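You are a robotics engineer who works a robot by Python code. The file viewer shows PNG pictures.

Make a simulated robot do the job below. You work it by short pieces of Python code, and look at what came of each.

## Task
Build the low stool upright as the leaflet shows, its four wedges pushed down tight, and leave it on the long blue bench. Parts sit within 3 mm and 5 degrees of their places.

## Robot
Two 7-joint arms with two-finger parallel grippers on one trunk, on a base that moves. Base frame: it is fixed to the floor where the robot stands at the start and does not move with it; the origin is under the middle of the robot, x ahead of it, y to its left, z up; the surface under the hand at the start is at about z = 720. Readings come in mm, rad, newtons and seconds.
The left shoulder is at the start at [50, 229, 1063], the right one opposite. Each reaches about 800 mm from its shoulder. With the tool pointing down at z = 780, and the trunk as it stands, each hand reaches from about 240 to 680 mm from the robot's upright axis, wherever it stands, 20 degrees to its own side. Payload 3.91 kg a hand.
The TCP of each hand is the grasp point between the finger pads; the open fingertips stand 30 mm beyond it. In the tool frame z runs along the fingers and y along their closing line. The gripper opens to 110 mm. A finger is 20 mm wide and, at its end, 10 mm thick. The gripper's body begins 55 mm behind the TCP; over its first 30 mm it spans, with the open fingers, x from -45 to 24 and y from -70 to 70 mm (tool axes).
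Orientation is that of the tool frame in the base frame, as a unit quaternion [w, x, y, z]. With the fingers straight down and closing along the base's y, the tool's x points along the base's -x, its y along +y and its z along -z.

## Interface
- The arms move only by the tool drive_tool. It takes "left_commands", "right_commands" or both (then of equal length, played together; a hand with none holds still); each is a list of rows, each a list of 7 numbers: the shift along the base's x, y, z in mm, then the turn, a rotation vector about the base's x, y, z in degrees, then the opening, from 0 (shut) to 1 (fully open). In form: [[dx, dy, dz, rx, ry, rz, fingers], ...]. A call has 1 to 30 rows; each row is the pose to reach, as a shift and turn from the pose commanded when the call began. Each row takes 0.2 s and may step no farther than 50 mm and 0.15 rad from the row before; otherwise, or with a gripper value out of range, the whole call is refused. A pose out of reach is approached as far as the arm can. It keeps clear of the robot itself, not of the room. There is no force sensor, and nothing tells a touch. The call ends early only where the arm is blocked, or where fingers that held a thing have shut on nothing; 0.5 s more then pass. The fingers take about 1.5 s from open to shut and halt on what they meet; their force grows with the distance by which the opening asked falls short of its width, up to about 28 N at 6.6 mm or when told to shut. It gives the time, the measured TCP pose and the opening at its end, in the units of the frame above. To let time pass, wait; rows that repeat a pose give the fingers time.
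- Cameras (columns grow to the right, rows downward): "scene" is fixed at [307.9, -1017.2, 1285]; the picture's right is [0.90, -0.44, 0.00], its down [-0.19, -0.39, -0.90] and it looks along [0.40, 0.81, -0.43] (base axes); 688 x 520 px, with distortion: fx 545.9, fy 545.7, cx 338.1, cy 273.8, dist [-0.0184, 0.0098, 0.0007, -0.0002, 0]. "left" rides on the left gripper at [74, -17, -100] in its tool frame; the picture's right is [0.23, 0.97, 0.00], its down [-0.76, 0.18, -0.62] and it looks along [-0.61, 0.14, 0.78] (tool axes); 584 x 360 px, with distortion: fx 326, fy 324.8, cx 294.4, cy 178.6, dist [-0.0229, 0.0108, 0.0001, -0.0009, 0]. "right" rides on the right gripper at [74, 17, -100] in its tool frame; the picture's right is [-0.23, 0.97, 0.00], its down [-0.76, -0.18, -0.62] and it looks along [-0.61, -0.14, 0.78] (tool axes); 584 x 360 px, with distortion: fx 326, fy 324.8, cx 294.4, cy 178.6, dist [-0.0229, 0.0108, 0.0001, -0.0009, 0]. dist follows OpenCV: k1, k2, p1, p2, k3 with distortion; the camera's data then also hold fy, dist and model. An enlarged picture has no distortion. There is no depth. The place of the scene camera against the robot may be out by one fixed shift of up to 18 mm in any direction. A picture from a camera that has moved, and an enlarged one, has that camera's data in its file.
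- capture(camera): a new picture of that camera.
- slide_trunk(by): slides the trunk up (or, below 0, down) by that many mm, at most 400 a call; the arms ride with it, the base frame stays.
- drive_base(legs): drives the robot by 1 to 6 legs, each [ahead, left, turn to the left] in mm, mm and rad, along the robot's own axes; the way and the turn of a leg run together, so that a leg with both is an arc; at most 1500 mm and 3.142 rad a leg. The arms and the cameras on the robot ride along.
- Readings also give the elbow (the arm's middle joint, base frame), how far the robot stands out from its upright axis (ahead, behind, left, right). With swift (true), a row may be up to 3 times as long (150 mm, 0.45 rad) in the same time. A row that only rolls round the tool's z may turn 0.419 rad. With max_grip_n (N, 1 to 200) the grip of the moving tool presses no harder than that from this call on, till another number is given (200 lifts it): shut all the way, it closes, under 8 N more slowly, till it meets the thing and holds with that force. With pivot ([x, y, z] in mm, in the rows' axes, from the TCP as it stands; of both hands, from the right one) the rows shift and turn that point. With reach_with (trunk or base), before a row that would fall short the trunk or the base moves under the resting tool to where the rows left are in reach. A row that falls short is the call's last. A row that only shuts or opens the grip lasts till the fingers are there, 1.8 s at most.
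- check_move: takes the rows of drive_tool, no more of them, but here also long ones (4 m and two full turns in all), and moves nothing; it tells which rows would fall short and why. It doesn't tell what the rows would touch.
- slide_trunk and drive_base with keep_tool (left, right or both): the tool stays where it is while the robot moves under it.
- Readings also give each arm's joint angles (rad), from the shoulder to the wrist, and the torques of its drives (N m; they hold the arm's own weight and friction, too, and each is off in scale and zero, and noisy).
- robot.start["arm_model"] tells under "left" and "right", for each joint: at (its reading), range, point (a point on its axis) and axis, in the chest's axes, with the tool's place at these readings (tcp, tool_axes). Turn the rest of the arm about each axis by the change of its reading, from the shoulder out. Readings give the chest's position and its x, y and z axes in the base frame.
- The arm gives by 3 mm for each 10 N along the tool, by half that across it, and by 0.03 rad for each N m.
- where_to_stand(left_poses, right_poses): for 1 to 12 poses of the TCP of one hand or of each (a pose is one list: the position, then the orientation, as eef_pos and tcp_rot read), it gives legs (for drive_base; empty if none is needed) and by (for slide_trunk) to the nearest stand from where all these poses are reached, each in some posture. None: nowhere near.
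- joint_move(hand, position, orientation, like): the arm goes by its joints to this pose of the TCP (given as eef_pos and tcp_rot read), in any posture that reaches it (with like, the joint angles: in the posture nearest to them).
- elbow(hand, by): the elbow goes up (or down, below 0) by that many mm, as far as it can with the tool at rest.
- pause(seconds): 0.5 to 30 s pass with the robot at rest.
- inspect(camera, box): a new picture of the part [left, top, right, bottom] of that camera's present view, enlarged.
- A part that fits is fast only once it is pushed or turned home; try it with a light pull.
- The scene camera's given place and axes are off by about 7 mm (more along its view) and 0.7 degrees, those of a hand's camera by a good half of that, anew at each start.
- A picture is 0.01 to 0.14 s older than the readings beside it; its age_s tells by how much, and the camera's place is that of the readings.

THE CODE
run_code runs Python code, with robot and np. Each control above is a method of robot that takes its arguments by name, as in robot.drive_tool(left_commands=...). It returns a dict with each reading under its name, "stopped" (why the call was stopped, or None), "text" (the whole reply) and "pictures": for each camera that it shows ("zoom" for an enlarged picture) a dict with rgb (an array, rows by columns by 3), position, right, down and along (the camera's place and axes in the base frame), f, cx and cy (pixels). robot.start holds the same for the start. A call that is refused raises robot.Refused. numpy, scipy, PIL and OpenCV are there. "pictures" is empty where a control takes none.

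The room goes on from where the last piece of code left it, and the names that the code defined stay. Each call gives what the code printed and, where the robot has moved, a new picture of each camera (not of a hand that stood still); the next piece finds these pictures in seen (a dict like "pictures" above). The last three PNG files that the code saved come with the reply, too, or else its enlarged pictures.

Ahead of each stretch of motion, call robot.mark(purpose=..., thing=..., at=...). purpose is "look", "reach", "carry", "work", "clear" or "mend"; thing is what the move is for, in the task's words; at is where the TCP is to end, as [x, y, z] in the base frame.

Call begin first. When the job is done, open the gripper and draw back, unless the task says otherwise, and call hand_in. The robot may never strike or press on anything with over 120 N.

Request:
begin()

```text
The code runs in /workdir/runs/start0.
time: 0.0
left_eef_pos: [336.8, 407.8, 1026.7]
left_tcp_rot: [0.0, 0.001, 1.0, -0.001]
left_grip_width: 109.8
left_joint angles: [0.094, 1.941, 0.173, 1.97, 2.018, -1.663, 0.436]
left_joint torques: [6.32, 6.66, 5.11, -3.8, -0.07, -0.02, -0.04]
left_elbow: [59.0, 513.5, 1179.3]
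right_eef_pos: [414.0, 46.1, 1049.1]
right_tcp_rot: [0.001, -0.001, 1.0, 0.0]
right_grip_width: 110.0
right_joint angles: [1.777, 0.061, -1.253, 1.421, -1.407, 1.922, -1.721]
right_joint torques: [10.57, 0.84, 5.23, -1.33, 0.01, -0.12, -0.06]
right_elbow: [351.5, -229.8, 1129.3]
trunk travel left (down, up): [-283.0, 220.0]
robot x, y, heading: [1.1, -1.5, -0.003]
stands out: [459.0, 295.0, 587.0, 295.0]
chest position: [0.5, -0.2, 1063.3]
chest axes: [[1.0, 0.0, 0.0], [0.0, 1.0, 0.0], [0.0, 0.0, 1.0]]
at 0 s; pictures: scene, right, left
```

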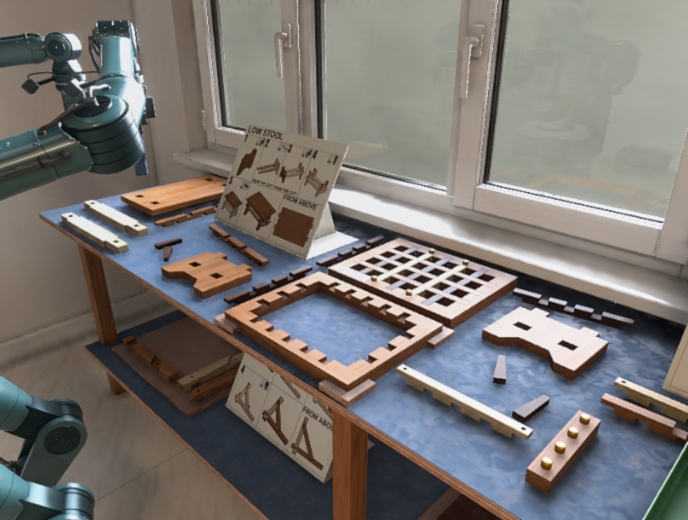

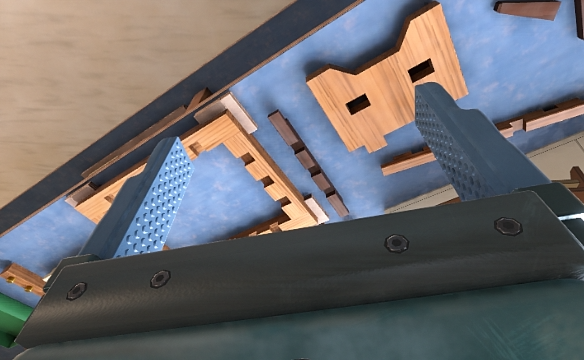

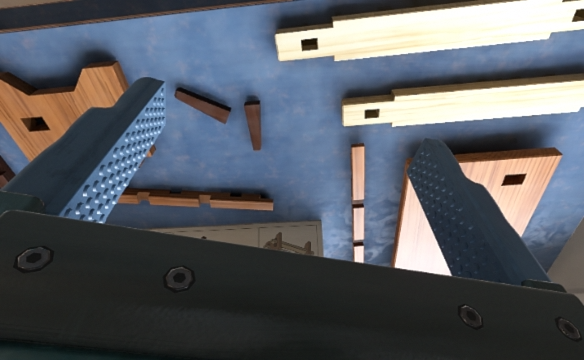

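```python
from PIL import Image
import json
def save(p,n): Image.fromarray(p['rgb']).save(n)
r=robot.inspect(camera='scene',box=[205,115,365,265])
print(r['text'])
z=r['pictures']['zoom']; print(z['rgb'].shape, {k:v for k,v in z.items() if k!='rgb'})
save(z,'a.png')
r=robot.inspect(camera='scene',box=[228,125,348,200]); save(r['pictures']['zoom'],'b.png')
r=robot.inspect(camera='scene',box=[212,175,332,262]); save(r['pictures']['zoom'],'c.png')
print({k:v for k,v in robot.start.items() if k not in('pictures','text')})
for c,p in robot.start['pictures'].items(): print(c,{k:v for k,v in p.items() if k!='rgb'})
```

```text
3.43 times; it has an f, cx and cy of its own
(516, 688, 3) {'position': array([  307.9, -1017.2,  1285. ]), 'right': array([ 0.8978, -0.4404,  0.    ]), 'down': array([-0.1901, -0.3874, -0.9021]), 'along': array([ 0.3973,  0.8099, -0.4315]), 'f': 1870.8, 'cx': 526.4, 'cy': 546.1, 'age_s': 0.027}
{'stopped': None, 'time': 0.0, 'left_eef_pos': [336.8, 407.8, 1026.7], 'left_tcp_rot': [0.0, 0.001, 1.0, -0.001], 'left_grip_width': 109.8, 'left_joint angles': [0.094, 1.941, 0.173, 1.97, 2.018, -1.663, 0.436], 'left_joint torques': [6.32, 6.66, 5.11, -3.8, -0.07, -0.02, -0.04], 'left_elbow': [59.0, 513.5, 1179.3], 'right_eef_pos': [414.0, 46.1, 1049.1], 'right_tcp_rot': [0.001, -0.001, 1.0, 0.0], 'right_grip_width': 110.0, 'right_joint angles': [1.777, 0.061, -1.253, 1.421, -1.407, 1.922, -1.721], 'right_joint torques': [10.57, 0.84, 5.23, -1.33, 0.01, -0.12, -0.06], 'right_elbow': [351.5, -229.8, 1129.3], 'trunk travel left (down, up)': [-283.0, 220.0], 'robot x, y, heading': [1.1, -1.5, -0.003], 'stands out': [459.0, 295.0, 587.0, 295.0], 'chest position': [0.5, -0.2, 1063.3], 'chest axes': [[1.0, 0.0, 0.0], [0.0, 1.0, 0.0], [0.0, 0.0, 1.0]], 'arm_model': {'left':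 {'at': [0.09372, 1.9415, 0.17331, 1.97083, 2.01778, -1.6626, 0.43616], 'range': [[-1.15192, 2.96706], [-0.40143, 2.56563], [-2.56563, 2.56563], [0.03491, 2.51327], [-2.86234, 2.86234], [-2.00713, 2.00713], [-3.00197, 3.00197]], 'point': [[50.0, 164.6, 0.0], [50.0, 229.0, 0.0], [46.8, 315.7, 33.5], [58.8, 516.7, 116.9], [152.4, 493.0, 134.3], [336.5, 407.2, 153.0], [336.5, 407.2, 98.0]], 'axis': [[0.0, -1.0, 0.0], [0.9956, 0.0, 0.0935], [0.0339, -0.9321, -0.3607], [0.2576, 0.3569, -0.8979], [-0.9026, 0.4205, -0.0918], [-0.4223, -0.9065, 0.0], [-0.0001, 0.0001, 1.0]], 'slides': [False, False, False, False, False, False, False], 'tcp': [336.5, 407.2, -37.0], 'tool_axes': [[-1.0, -0.0001, -0.0001], [-0.0001, 1.0, -0.0001], [0.0001, -0.0001, -1.0]]}, 'right': {'at': [1.77622, 0.06109, -1.2535, 1.42017, -1.40674, 1.92213, -1.72002], 'range': [[-1.15192, 2.96706], [-0.40143, 2.56563], [-2.56563, 2.56563], [0.03491, 2.51327], [-2.86234, 2.86234], [-2.00713, 2.00713], [-3.00197, 3.00197]], 'point': [[50.0, -164.6, 0.0], [50.0, -229.0, 0.0], [140.9, -234.7, 18.9], [352.8, -229.0, 69.5], [385.5, -143.9, 105.6], [414.1, 45.5, 175.8], [414.1, 45.5, 120.8]], 'axis': [[0.0, -1.0, 0.0], [0.204, 0.0, -0.979], [0.9771, -0.061, 0.2036], [-0.2124, -0.3114, 0.9262], [0.1398, 0.9284, 0.3442], [-0.9888, 0.149, -0.0003], [0.0003, 0.0001, -1.0]], 'slides': [False, False, False, False, False, False, False], 'tcp': [414.1, 45.5, -14.2], 'tool_axes': [[-1.0, 0.0003, -0.0003], [0.0003, 1.0, 0.0001], [0.0003, 0.0001, -1.0]]}}}
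scene {'position': array([  307.9, -1017.2,  1285. ]), 'right': array([ 0.8978, -0.4404,  0.    ]), 'down': array([-0.1901, -0.3874, -0.9021]), 'along': array([ 0.3973,  0.8099, -0.4315]), 'f': 545.9, 'cx': 338.1, 'cy': 273.8, 'fy': 545.7, 'dist': array([-0.0184,  0.0098,  0.0007, -0.0002,  0.    ]), 'model': 'radial', 'age_s': 0.027}
right {'position': array([ 340.2,   62.3, 1147.5]), 'right': array([2.264e-01, 9.741e-01, 5.000e-04]), 'down': array([ 0.761 , -0.1771,  0.6241]), 'along': array([ 0.608 , -0.1409, -0.7813]), 'f': 326.0, 'cx': 294.4, 'cy': 178.6, 'fy': 324.8, 'dist': array([-0.0229,  0.0108,  0.0001, -0.0009,  0.    ]), 'model': 'radial', 'age_s': 0.042}
left {'position': array([ 262.6,  390.5, 1123.9]), 'right': array([-2.281e-01,  9.736e-01, -4.000e-04]), 'down': array([0.7611, 0.1785, 0.6235]), 'along': array([ 0.6071,  0.1419, -0.7818]), 'f': 326.0, 'cx': 294.4, 'cy': 178.6, 'fy': 324.8, 'dist': array([-0.0229,  0.0108,  0.0001, -0.0009,  0.    ]), 'model': 'radial', 'age_s': 0.033}
at 0 s; pictures: a.png, b.png, c.png
```

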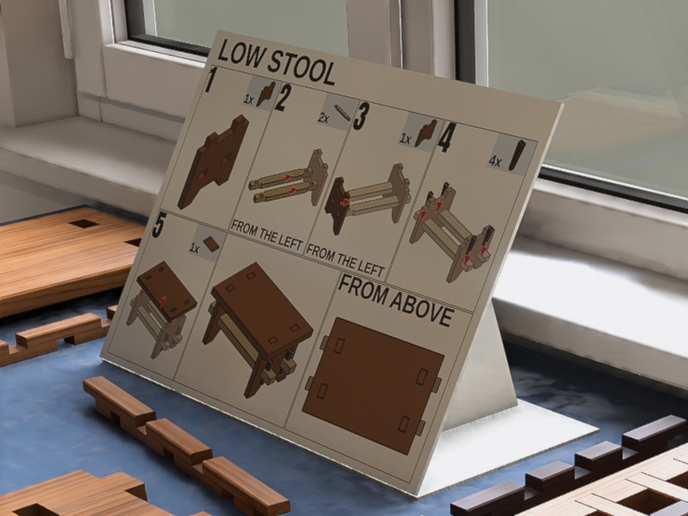

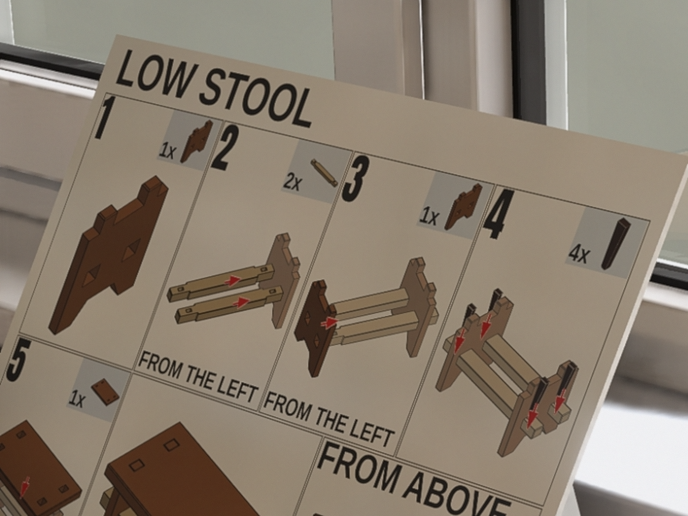

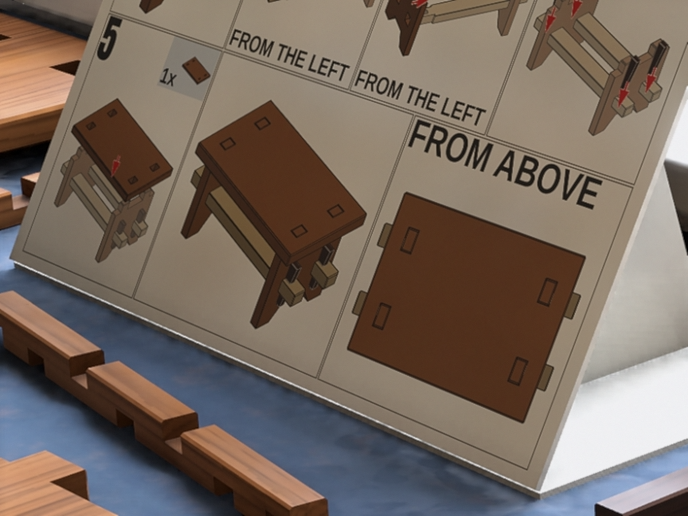

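```python
def zoom(cam,box,n=None):
    r=robot.inspect(camera=cam,box=box); z=r['pictures']['zoom']
    if n: save(z,n)
    return z
z1=zoom('scene',[40,160,240,290],'a.png')
z2=zoom('scene',[140,215,290,315],'b.png')
z3=zoom('scene',[460,280,640,440],'c.png')
```

```text
at 0 s; pictures: a.png, b.png, c.png
```

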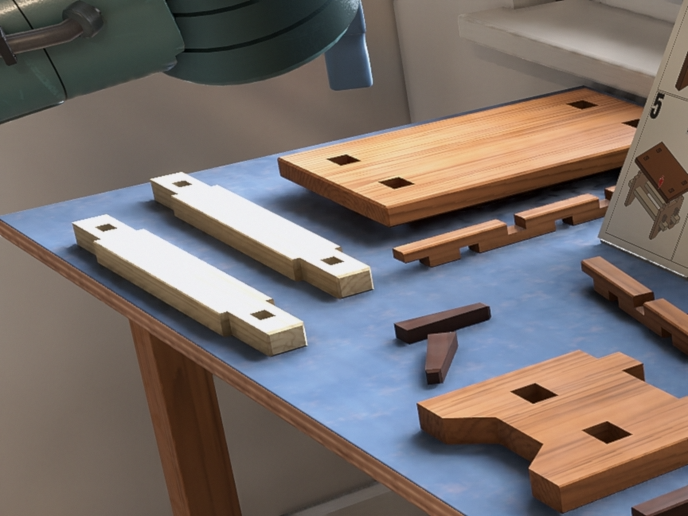

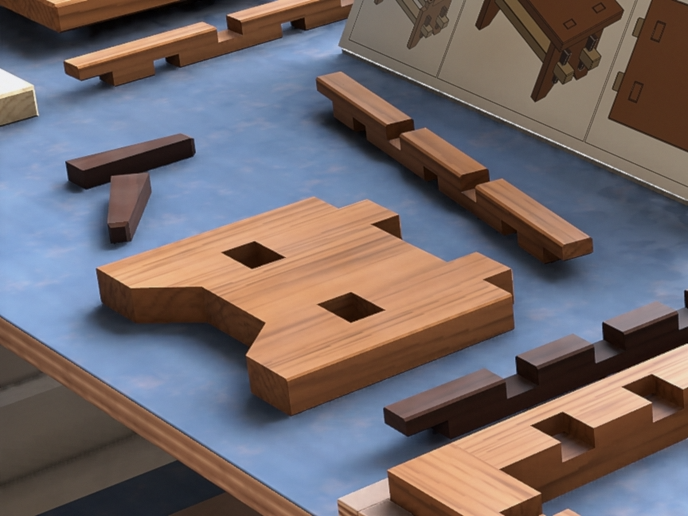

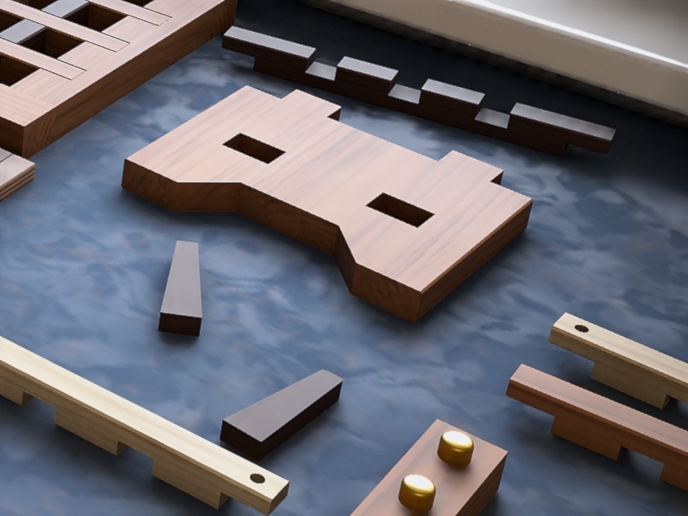

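```python
import cv2
def campose(p):
    R=np.array([p['right'],p['down'],p['along']],float)
    return np.array(p['position'],float),R
def proj(p,P):
    C,R=campose(p); X=(np.asarray(P,float)-C)@R.T
    x=X[...,0]/X[...,2]; y=X[...,1]/X[...,2]
    if p.get('dist') is not None:
        k1,k2,p1,p2,k3=p['dist']; r2=x*x+y*y; f=1+k1*r2+k2*r2*r2+k3*r2**3
        x,y=x*f+2*p1*x*y+p2*(r2+2*x*x), y*f+p1*(r2+2*y*y)+2*p2*x*y
    return np.stack([p['f']*x+p['cx'],p.get('fy',p['f'])*y+p['cy']],-1)
def ray(p,uv):
    C,R=campose(p); uv=np.asarray(uv,float).reshape(-1,2)
    K=np.array([[p['f'],0,p['cx']],[0,p.get('fy',p['f']),p['cy']],[0,0,1]])
    d=p.get('dist'); d=np.zeros(5) if d is None else np.array(d,float)
    n=cv2.undistortPoints(uv.reshape(-1,1,2),K,d).reshape(-1,2)
    v=np.c_[n,np.ones(len(n))]@R
    return C,v/np.linalg.norm(v,axis=1,keepdims=True)
def onz(p,uv,z):
    C,v=ray(p,uv); t=(z-C[2])/v[:,2]; return (C+v*t[:,None]).squeeze()
tiles=[]
for y0 in range(100,520,80):
    for x0 in range(0,688,105):
        x0=min(x0,688-120); y=min(y0,520-90)
        tiles.append(zoom('scene',[x0,y,x0+120,y+90]))
def ortho(ps,xr,yr,z,s=1.0):
    # image: up=+x, right=-y
    xs=np.arange(xr[1],xr[0],-1/s); ys=np.arange(yr[1],yr[0],-1/s)
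    X,Y=np.meshgrid(xs,ys,indexing='ij'); P=np.stack([X,Y,np.full_like(X,z)],-1)
    out=np.zeros(X.shape+(3,),np.uint8); best=np.zeros(X.shape)
    for p in ps:
        uv=proj(p,P).astype(np.float32); h,w=p['rgb'].shape[:2]
        C,R=campose(p); front=((P-C)@R[2])>0
        m=np.minimum(np.minimum(uv[...,0],w-1-uv[...,0]),np.minimum(uv[...,1],h-1-uv[...,1]))
        sel=(m>best)&front
        im=cv2.remap(p['rgb'],uv[...,0],uv[...,1],cv2.INTER_LINEAR)
        out[sel]=im[sel]; best[sel]=m[sel]
    return out
def grid(im,xr,yr,s,step=100):
    im=im.copy()
    for x in range(int(np.ceil(xr[0]/step)*step),int(xr[1]),step):
        r=int(round((xr[1]-x)*s)); 
        if r<im.shape[0]:
            im[r,::3]=(255,255,0); cv2.putText(im,str(x),(2,r-2),0,0.4,(255,255,0),1)
    for y in range(int(np.ceil(yr[0]/step)*step),int(yr[1]),step):
        c=int(round((yr[1]-y)*s))
        if c<im.shape[1]:
            im[::3,c]=(255,255,0); cv2.putText(im,str(y),(c+2,12),0,0.4,(255,255,0),1)
    return im
xr=(100,1300);yr=(-1000,1000)
im=ortho(tiles,xr,yr,720,0.8); Image.fromarray(grid(im,xr,yr,0.8)).save('a.png')
```

```text
at 0 s; pictures: a.png
```

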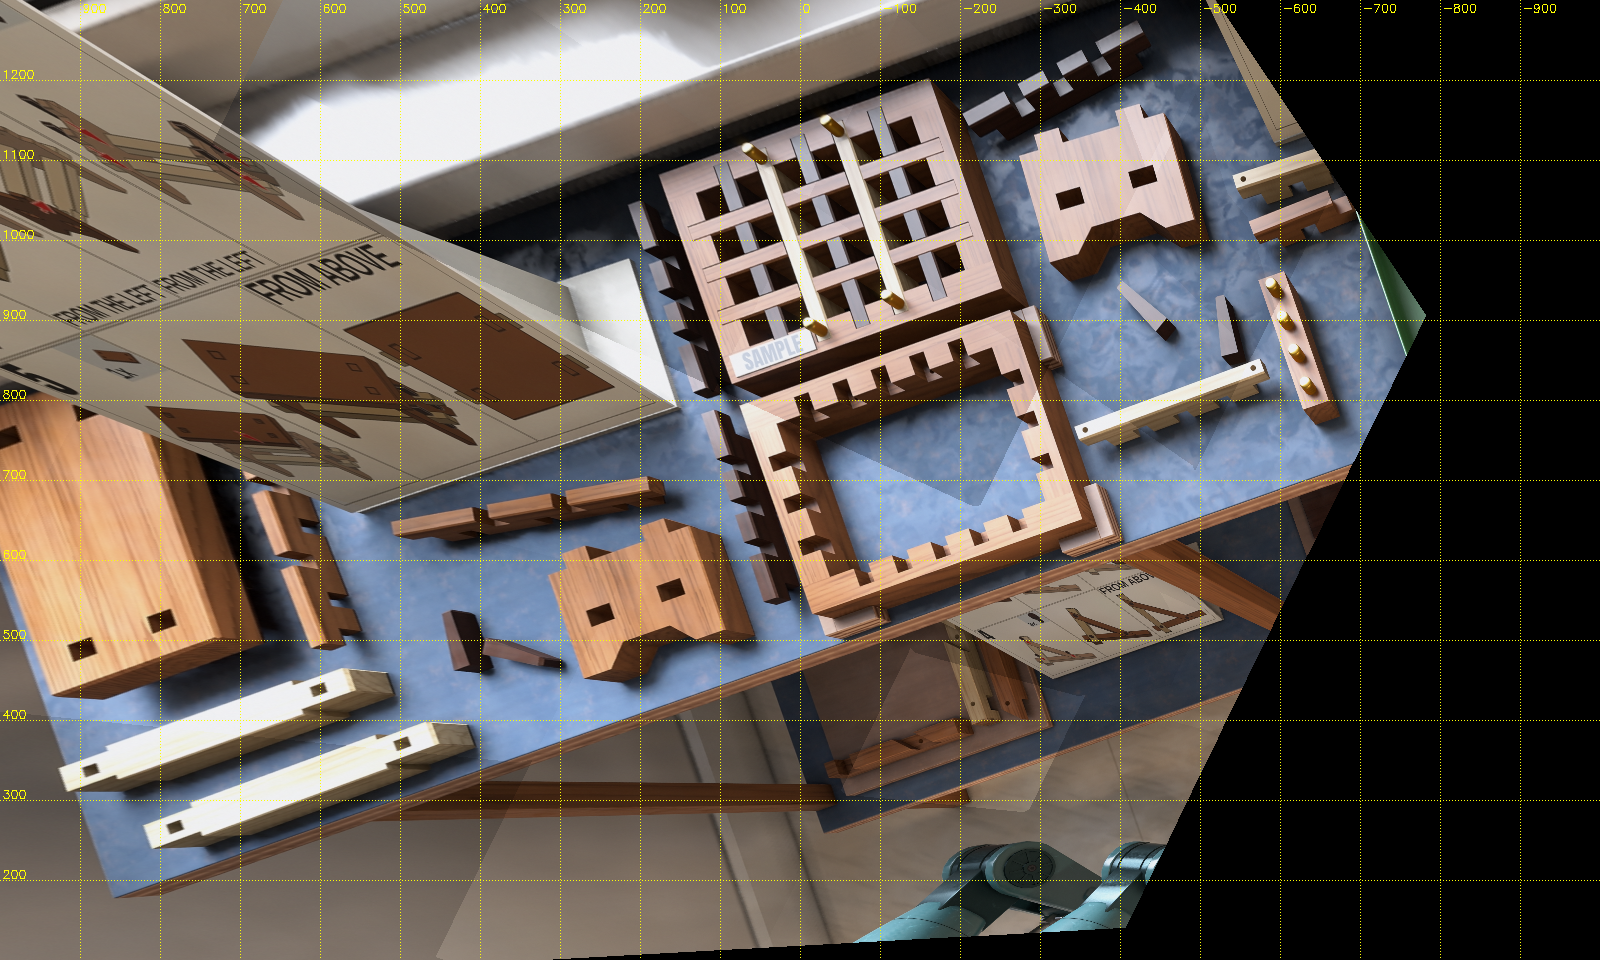

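```python
zoom('scene',[115,165,225,235],'a.png')
zoom('scene',[290,160,340,200],'b.png')
zoom('scene',[235,182,285,235],'c.png')
```

```text
at 0 s; pictures: a.png, b.png, c.png
```

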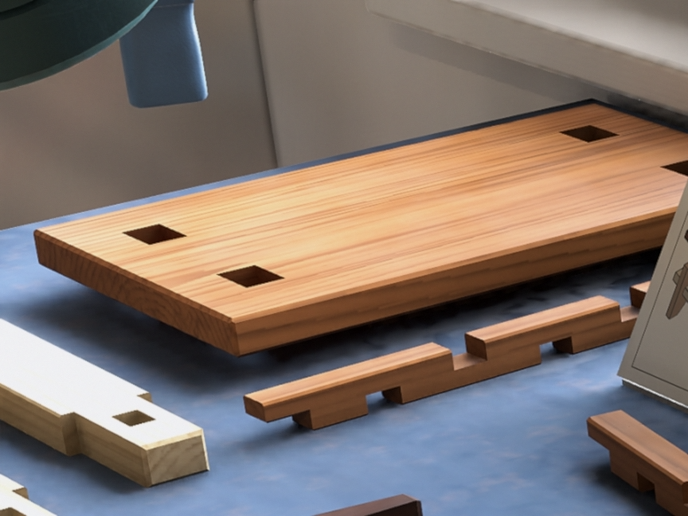

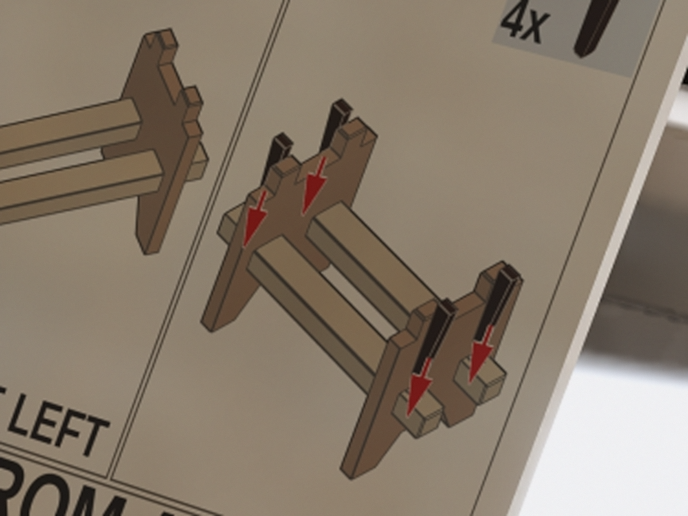

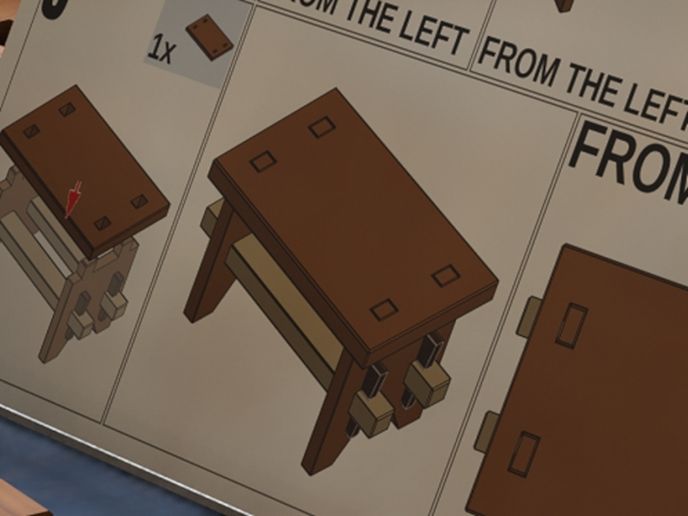

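```python
L1=zoom('left',[250,0,584,200],'a.png')
L2=zoom('left',[140,50,320,185],'b.png')
R1=zoom('right',[280,0,500,165],'c.png')
```

```text
at 0 s; pictures: a.png, b.png, c.png
```

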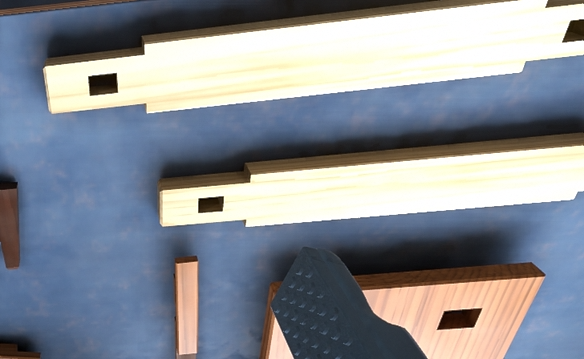

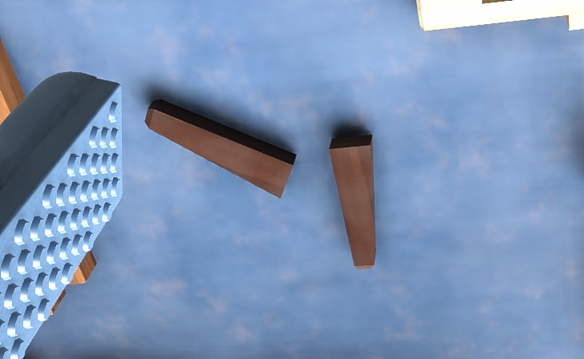

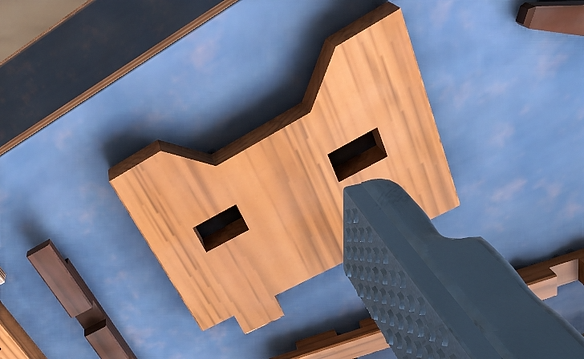

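```python
def tileset(cam,w=146,h=90,x0=0,x1=584,y0=0,y1=270):
    T=[]
    for y in np.arange(y0,y1-10,h-12):
        for x in np.arange(x0,x1-10,w-16):
            x=int(min(x,584-w)); yy=int(min(y,360-h))
            T.append(zoom(cam,[x,yy,x+w,yy+h]))
    return T
TL0=tileset('left'); TR0=tileset('right',y1=340)
xr=(200,750);yr=(0,900)
for T,n in((TL0,'a.png'),(TR0,'b.png'),(tiles,'c.png')):
    im=ortho(T,xr,yr,742,1.6); Image.fromarray(grid(im,xr,yr,1.6,50)).save(n)
```

```text
at 0 s; pictures: a.png, b.png, c.png
```

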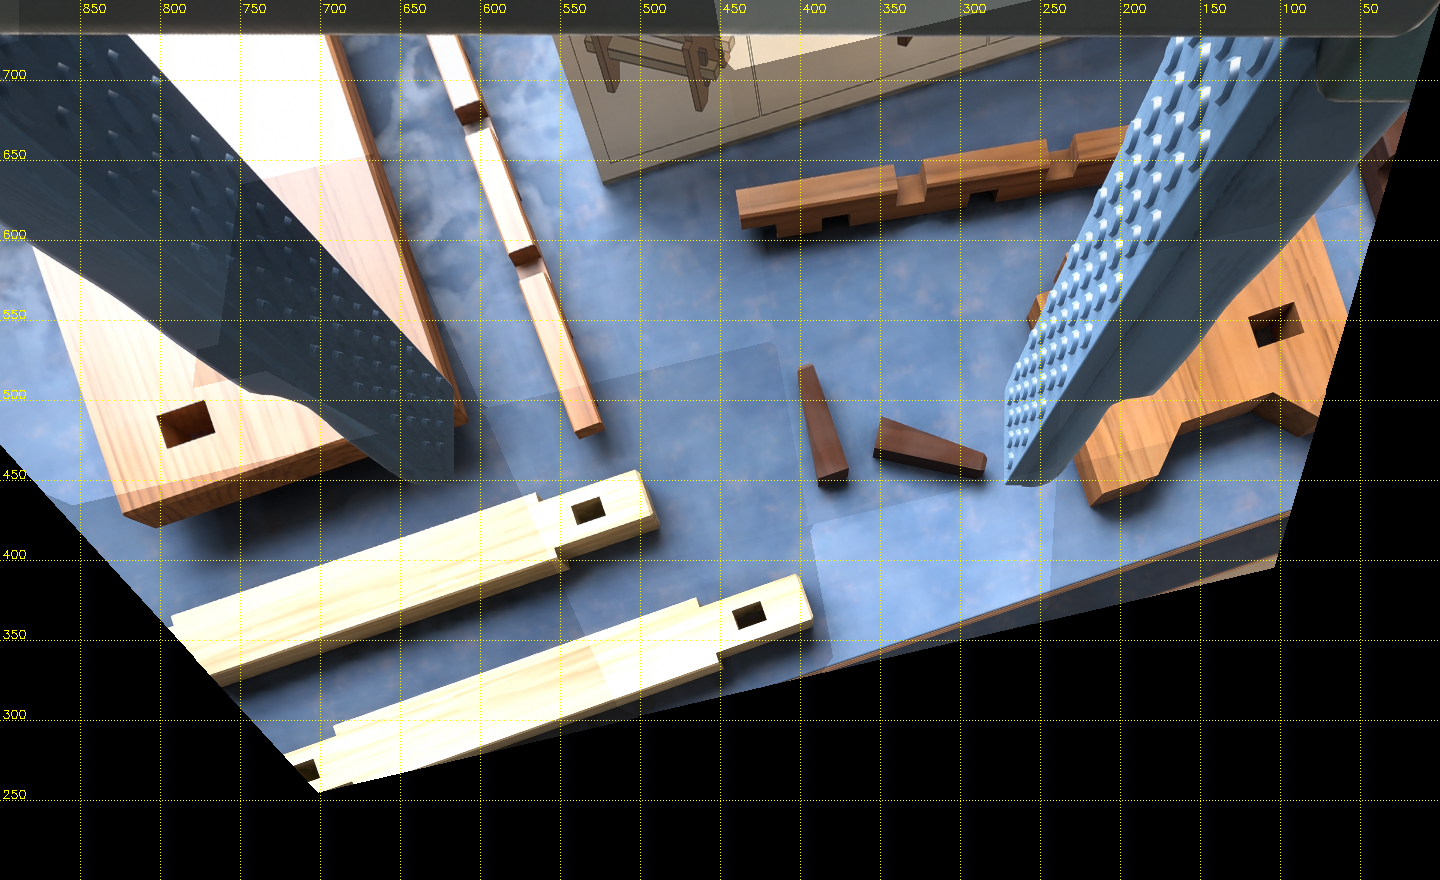

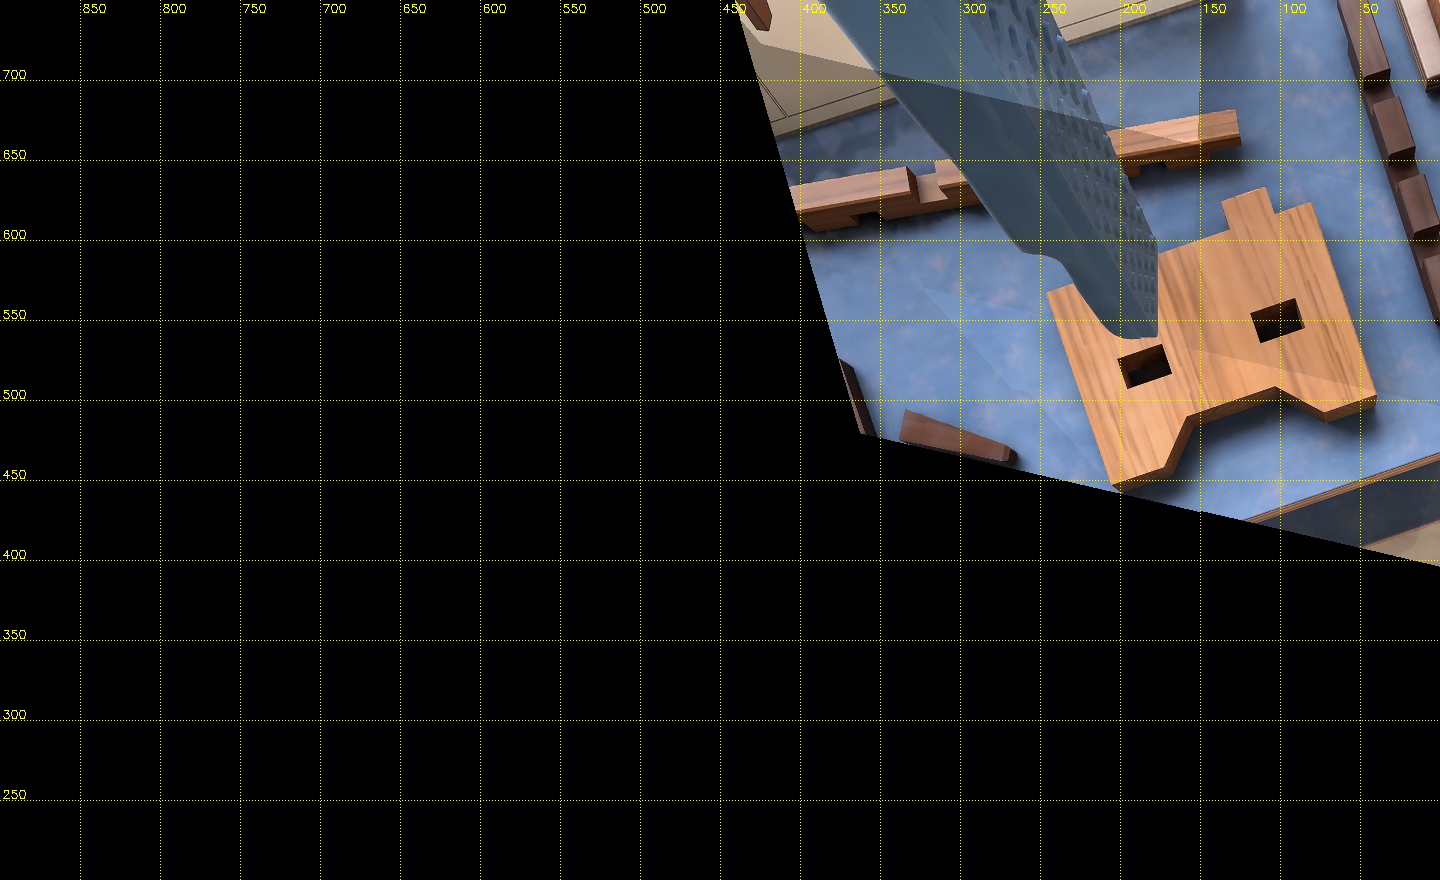

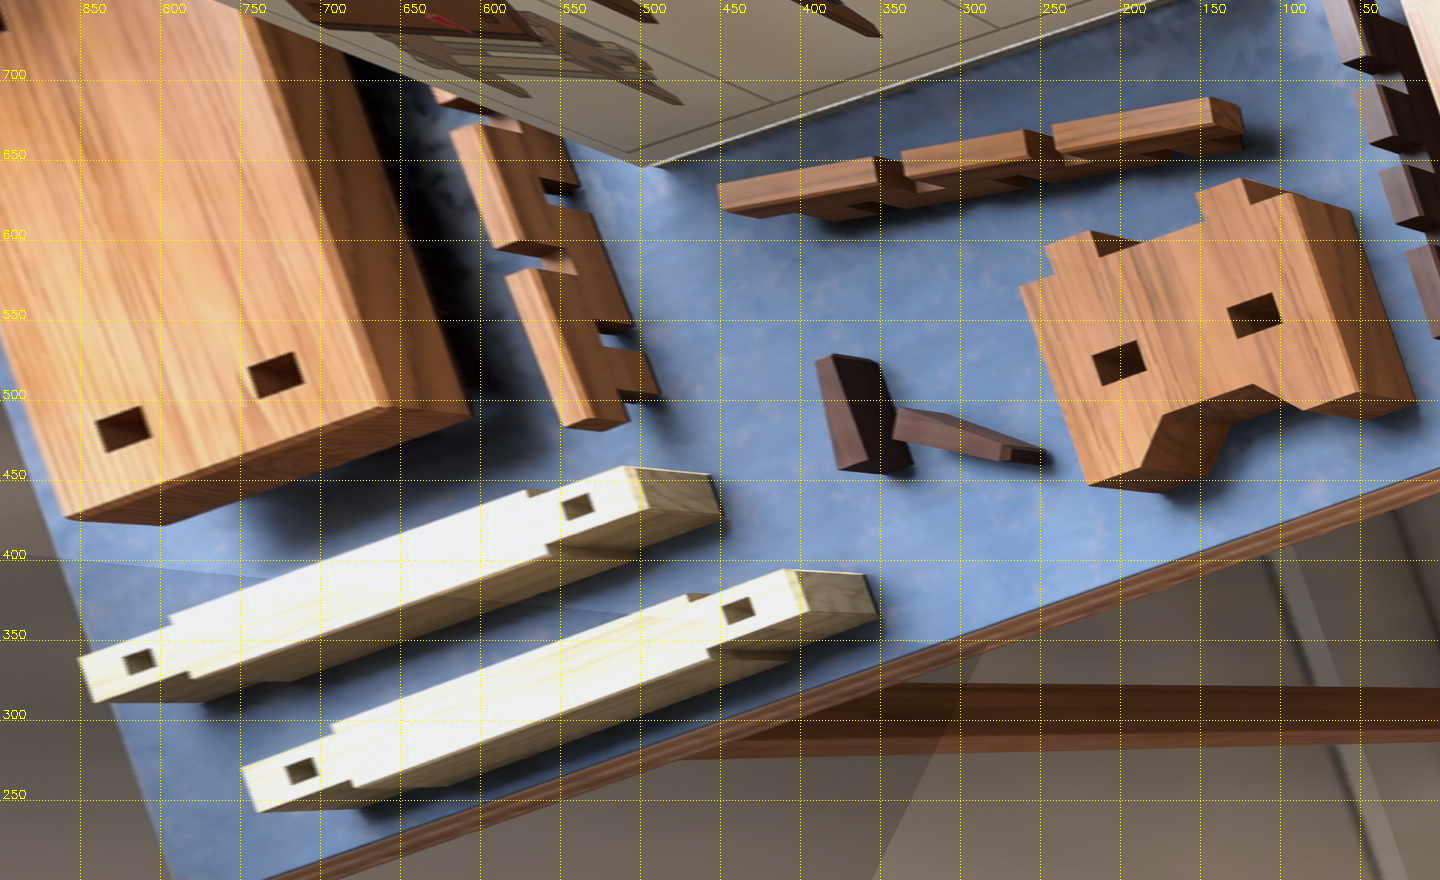

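```python
xr=(430,540);yr=(260,420)
im=ortho(TL0,xr,yr,732,7); Image.fromarray(grid(im,xr,yr,7,20)).save('a.png')
def gam(im,g=0.5): return (255*(im/255.)**g).astype(np.uint8)
z=zoom('scene',[130,190,200,235]); z2=zoom('scene',[170,180,230,225])
Image.fromarray(np.hstack([gam(z['rgb']),gam(z2['rgb'])])).save('b.png')
xr=(820,1200);yr=(-620,-260)
im=ortho(tiles,xr,yr,740,3); Image.fromarray(grid(im,xr,yr,3,50)).save('c.png')
```

```text
at 0 s; pictures: a.png, b.png, c.png
```

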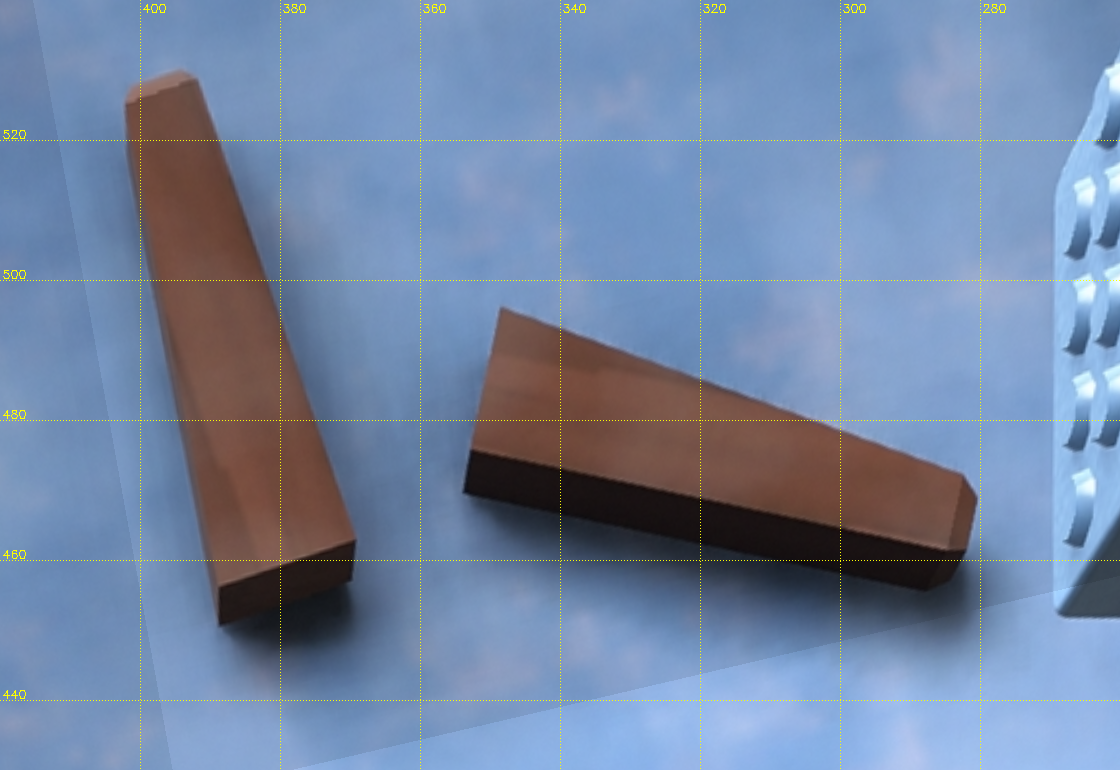

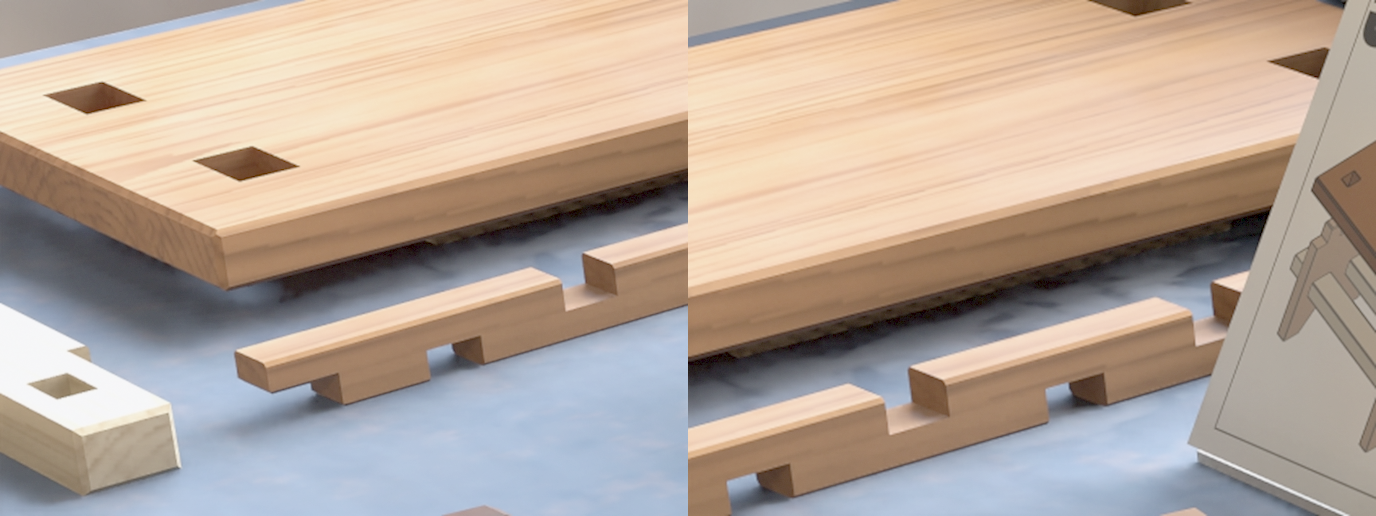

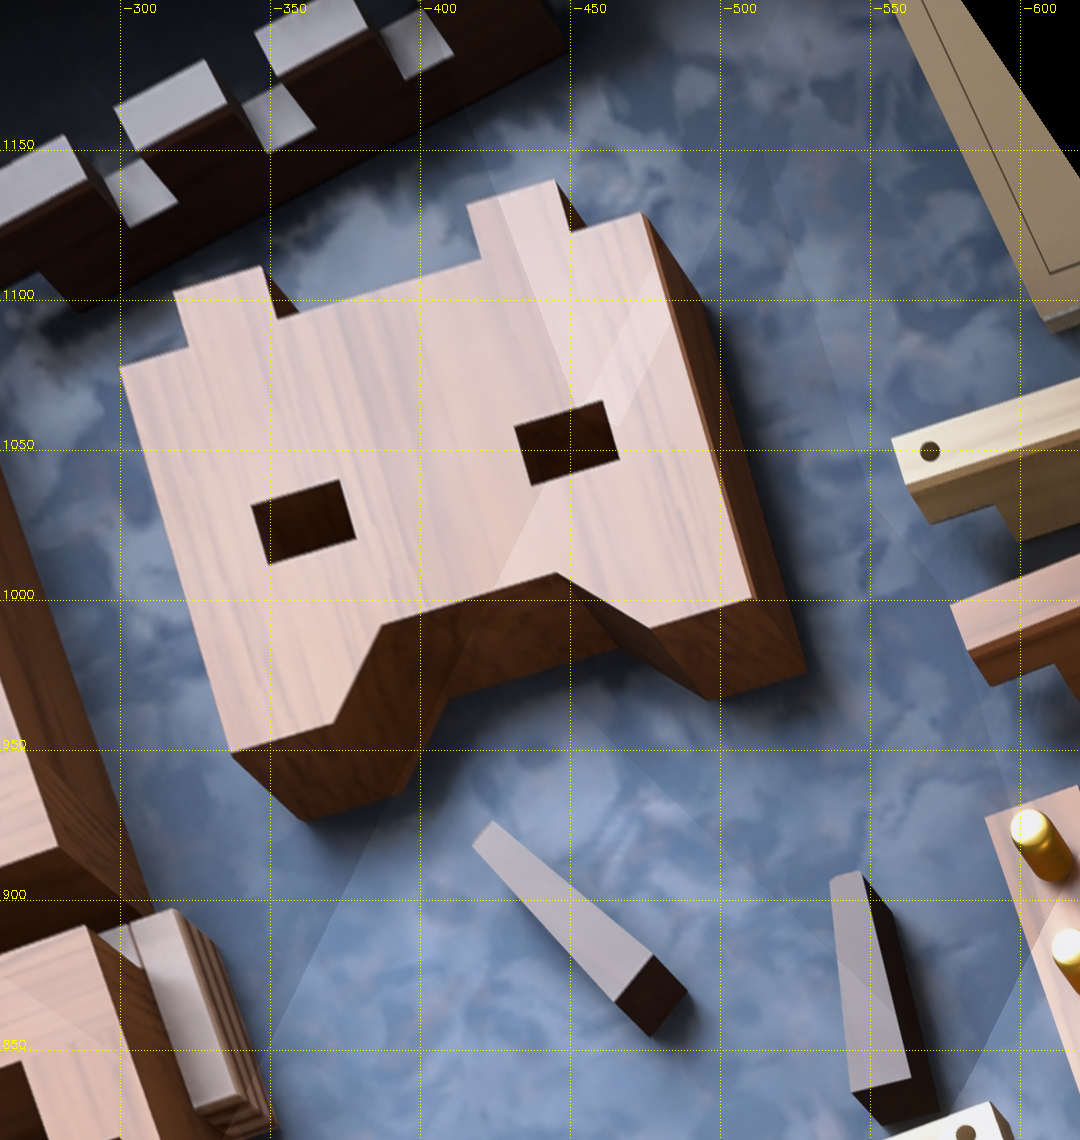

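```python
za=zoom('scene',[0,0,200,215]); Image.fromarray(gam(za['rgb'],0.7)).save('a.png')
zb=zoom('scene',[0,200,260,520]); Image.fromarray(gam(zb['rgb'],0.7)).save('b.png')
r=robot.check_move(left_commands=[[100,-100,-200,0,0,90,1]])
print(r)
r=robot.where_to_stand(left_poses=[[1050,-400,752,0,-0.8,0.6,0]])
print(r)
```

```text
{'stopped': None, 'text': 'every row is in reach', 'every row is in reach': '', 'pictures': {}}
{'stopped': None, 'text': 'legs: [[375.0, -600.0, 0.0], [0.0, 0.0, -1.047]]\nby: 0.0', 'legs': [[375.0, -600.0, 0.0], [0.0, 0.0, -1.047]], 'by': 0.0, 'pictures': {}}
at 0 s; pictures: scene, a.png, b.png
```

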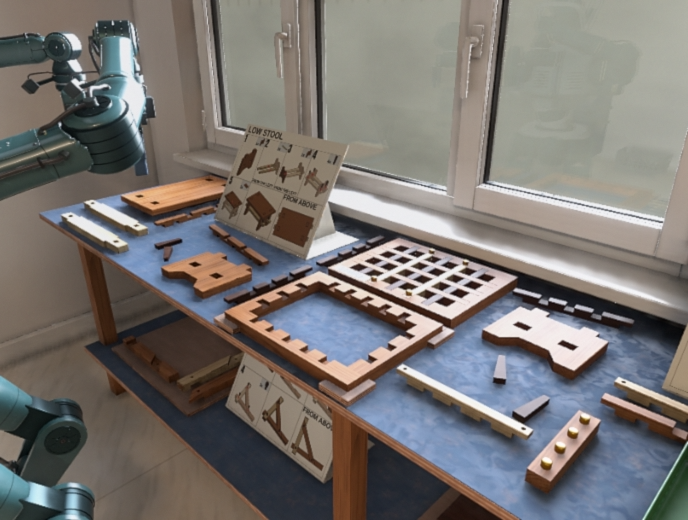

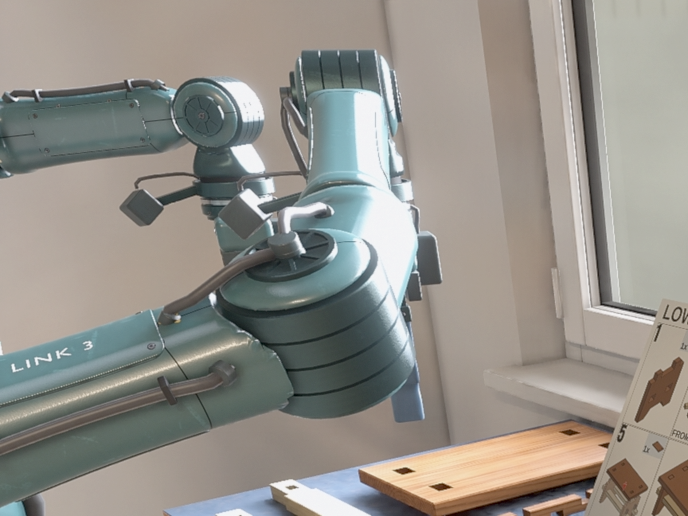

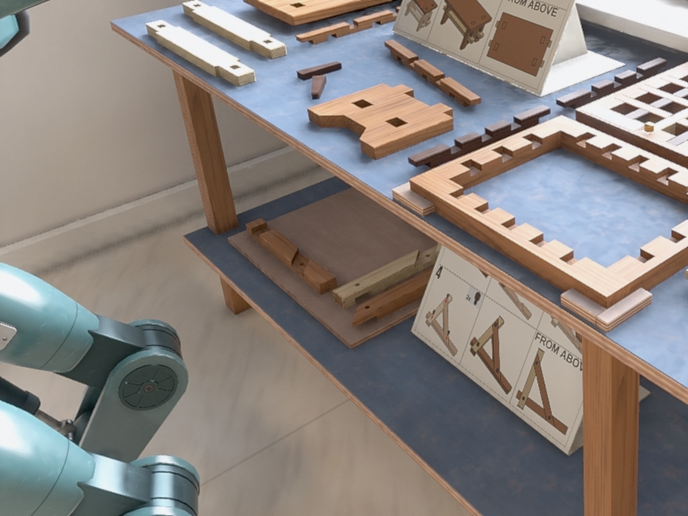

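```python
from scipy.spatial.transform import Rotation as Rot
from scipy.optimize import least_squares
np.set_printoptions(precision=2,suppress=True,linewidth=160)
TH=np.radians(19.0)
U=np.array([np.cos(TH),np.sin(TH),0]);V=np.array([-np.sin(TH),np.cos(TH),0]);Z=np.array([0,0,1.])
B=np.c_[U,V,Z]
def tob(p): return np.asarray(p)@B
def fromb(p): return np.asarray(p,float)@B.T
print('wall',tob(onz(zb,[[20,268],[310,165]],0)))
print('bench corner',tob(onz(zb,[[110,22],[688,400]],720)))
for zz in (200,250,300): print('shelf',zz,tob(onz(zb,[[184,236],[490,510]],zz)))
AM=robot.start['arm_model']
def fk(h,q,full=False):
    m=AM[h]; R=np.eye(3); t=np.zeros(3); pts=[];axs=[]
    for i in range(7):
        a=np.array(m['axis'][i]);a/=np.linalg.norm(a);p=np.array(m['point'][i])
        pts.append(R@p+t);axs.append(R@a)
        Ri=Rot.from_rotvec(a*(q[i]-m['at'][i])).as_matrix()
        t=R@(p-Ri@p)+t;R=R@Ri
    P=R@np.array(m['tcp'])+t; Rt=R@np.array(m['tool_axes']).T
    return (P,Rt,np.array(pts),np.array(axs)) if full else (P,Rt)
for h in AM:
    P,R,pts,ax=fk(h,AM[h]['at'],True)
    print(h,np.linalg.norm(pts[3]-pts[1]),np.linalg.norm(pts[5]-pts[3]),np.linalg.norm(P-pts[5]))
    print(fk(h,[0,0,0,0,0,0,0],True))
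# bench-axis ortho
def orthob(ps,ur,vr,z,s=1.0,step=None):
    us=np.arange(ur[1],ur[0],-1/s); vs=np.arange(vr[1],vr[0],-1/s)
    X,Y=np.meshgrid(us,vs,indexing='ij'); P=fromb(np.stack([X,Y,np.full_like(X,z)],-1))
    out=sample(ps,P)
    return grid(out,ur,vr,s,step) if step else out
def sample(ps,P):
    out=np.zeros(P.shape[:2]+(3,),np.uint8); best=np.zeros(P.shape[:2])
    for p in ps:
        uv=proj(p,P).astype(np.float32); h,w=p['rgb'].shape[:2]
        C,R=campose(p); front=((P-C)@R[2])>0
        m=np.minimum(np.minimum(uv[...,0],w-1-uv[...,0]),np.minimum(uv[...,1],h-1-uv[...,1]))
        sel=(m>best)&front
        if not sel.any(): continue
        im=cv2.remap(p['rgb'],uv[...,0],uv[...,1],cv2.INTER_LINEAR)
        out[sel]=im[sel]; best[sel]=m[sel]
    return out
Image.fromarray(orthob(tiles,(400,1200),(-1100,850),722,0.85,100)).save('a.png')
for T in (TL0,TR0,tiles): print([(t['f'],t['cx'],t['cy']) for t in T[:3]],T[0]['position'],T[-1]['position'],T[0]['rgb'].shape)
```

```text
wall [[ 237.06 1239.19    0.  ]
 [1022.98 1215.34    0.  ]]
bench corner [[ 445.59  746.25  720.  ]
 [ 444.76 -701.24  720.  ]]
shelf 200 [[ 489.91  757.9   200.  ]
 [ 506.78 -304.58  200.  ]]
shelf 250 [[ 465.49  674.03  250.  ]
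 [ 481.58 -339.48  250.  ]]
shelf 300 [[ 441.07  590.17  300.  ]
 [ 456.38 -374.39  300.  ]]
left 310.66757152944047 300.6838040201035 190.0
(array([  49.88,  229.01, -800.04]), array([[-1., -0., -0.],
       [-0.,  1.,  0.],
       [ 0.,  0., -1.]]), array([[  50.  ,  164.6 ,    0.  ],
       [  50.  ,  229.  ,    0.  ],
       [  49.94,  228.96,  -93.  ],
       [  69.98,  229.03, -310.02],
       [  49.97,  229.01, -406.07],
       [  49.92,  228.99, -610.04],
       [  49.91,  228.99, -665.04]]), array([[ 0., -1.,  0.],
       [ 1.,  0., -0.],
       [ 0., -0.,  1.],
       [ 0., -1., -0.],
       [ 0., -0.,  1.],
       [ 0., -1., -0.],
       [ 0., -0.,  1.]]))
right 310.6736068609627 300.6786158009911 190.0
(array([  50.01, -228.99, -800.04]), array([[-1., -0., -0.],
       [-0.,  1.,  0.],
       [ 0.,  0., -1.]]), array([[  50.  , -164.6 ,    0.  ],
       [  50.  , -229.  ,    0.  ],
       [  49.96, -229.02,  -93.02],
       [  69.96, -229.09, -310.03],
       [  50.03, -229.07, -406.04],
       [  50.05, -228.97, -610.04],
       [  50.06, -228.99, -665.04]]), array([[ 0., -1.,  0.],
       [-1.,  0., -0.],
       [ 0.,  0., -1.],
       [ 0., -1., -0.],
       [ 0.,  0., -1.],
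       [-0., -1., -0.],
       [-0.,  0., -1.]]))
[(1276.1, 1165.4, 709.3), (1276.1, 652.1, 708.0), (1277.3, 138.8, 708.3)] [ 262.6  390.5 1123.9] [ 262.6  390.5 1123.9] (359, 584, 3)
[(1276.1, 1165.4, 709.3), (1276.1, 652.1, 708.0), (1277.3, 138.8, 708.3)] [ 340.2   62.3 1147.5] [ 340.2   62.3 1147.5] (359, 584, 3)
[(3089.1, 1926.0, 991.8), (3099.3, 1330.3, 992.6), (3111.0, 733.2, 993.9)] [  307.9 -1017.2  1285. ] [  307.9 -1017.2  1285. ] (516, 688, 3)
at 0 s; pictures: a.png
```

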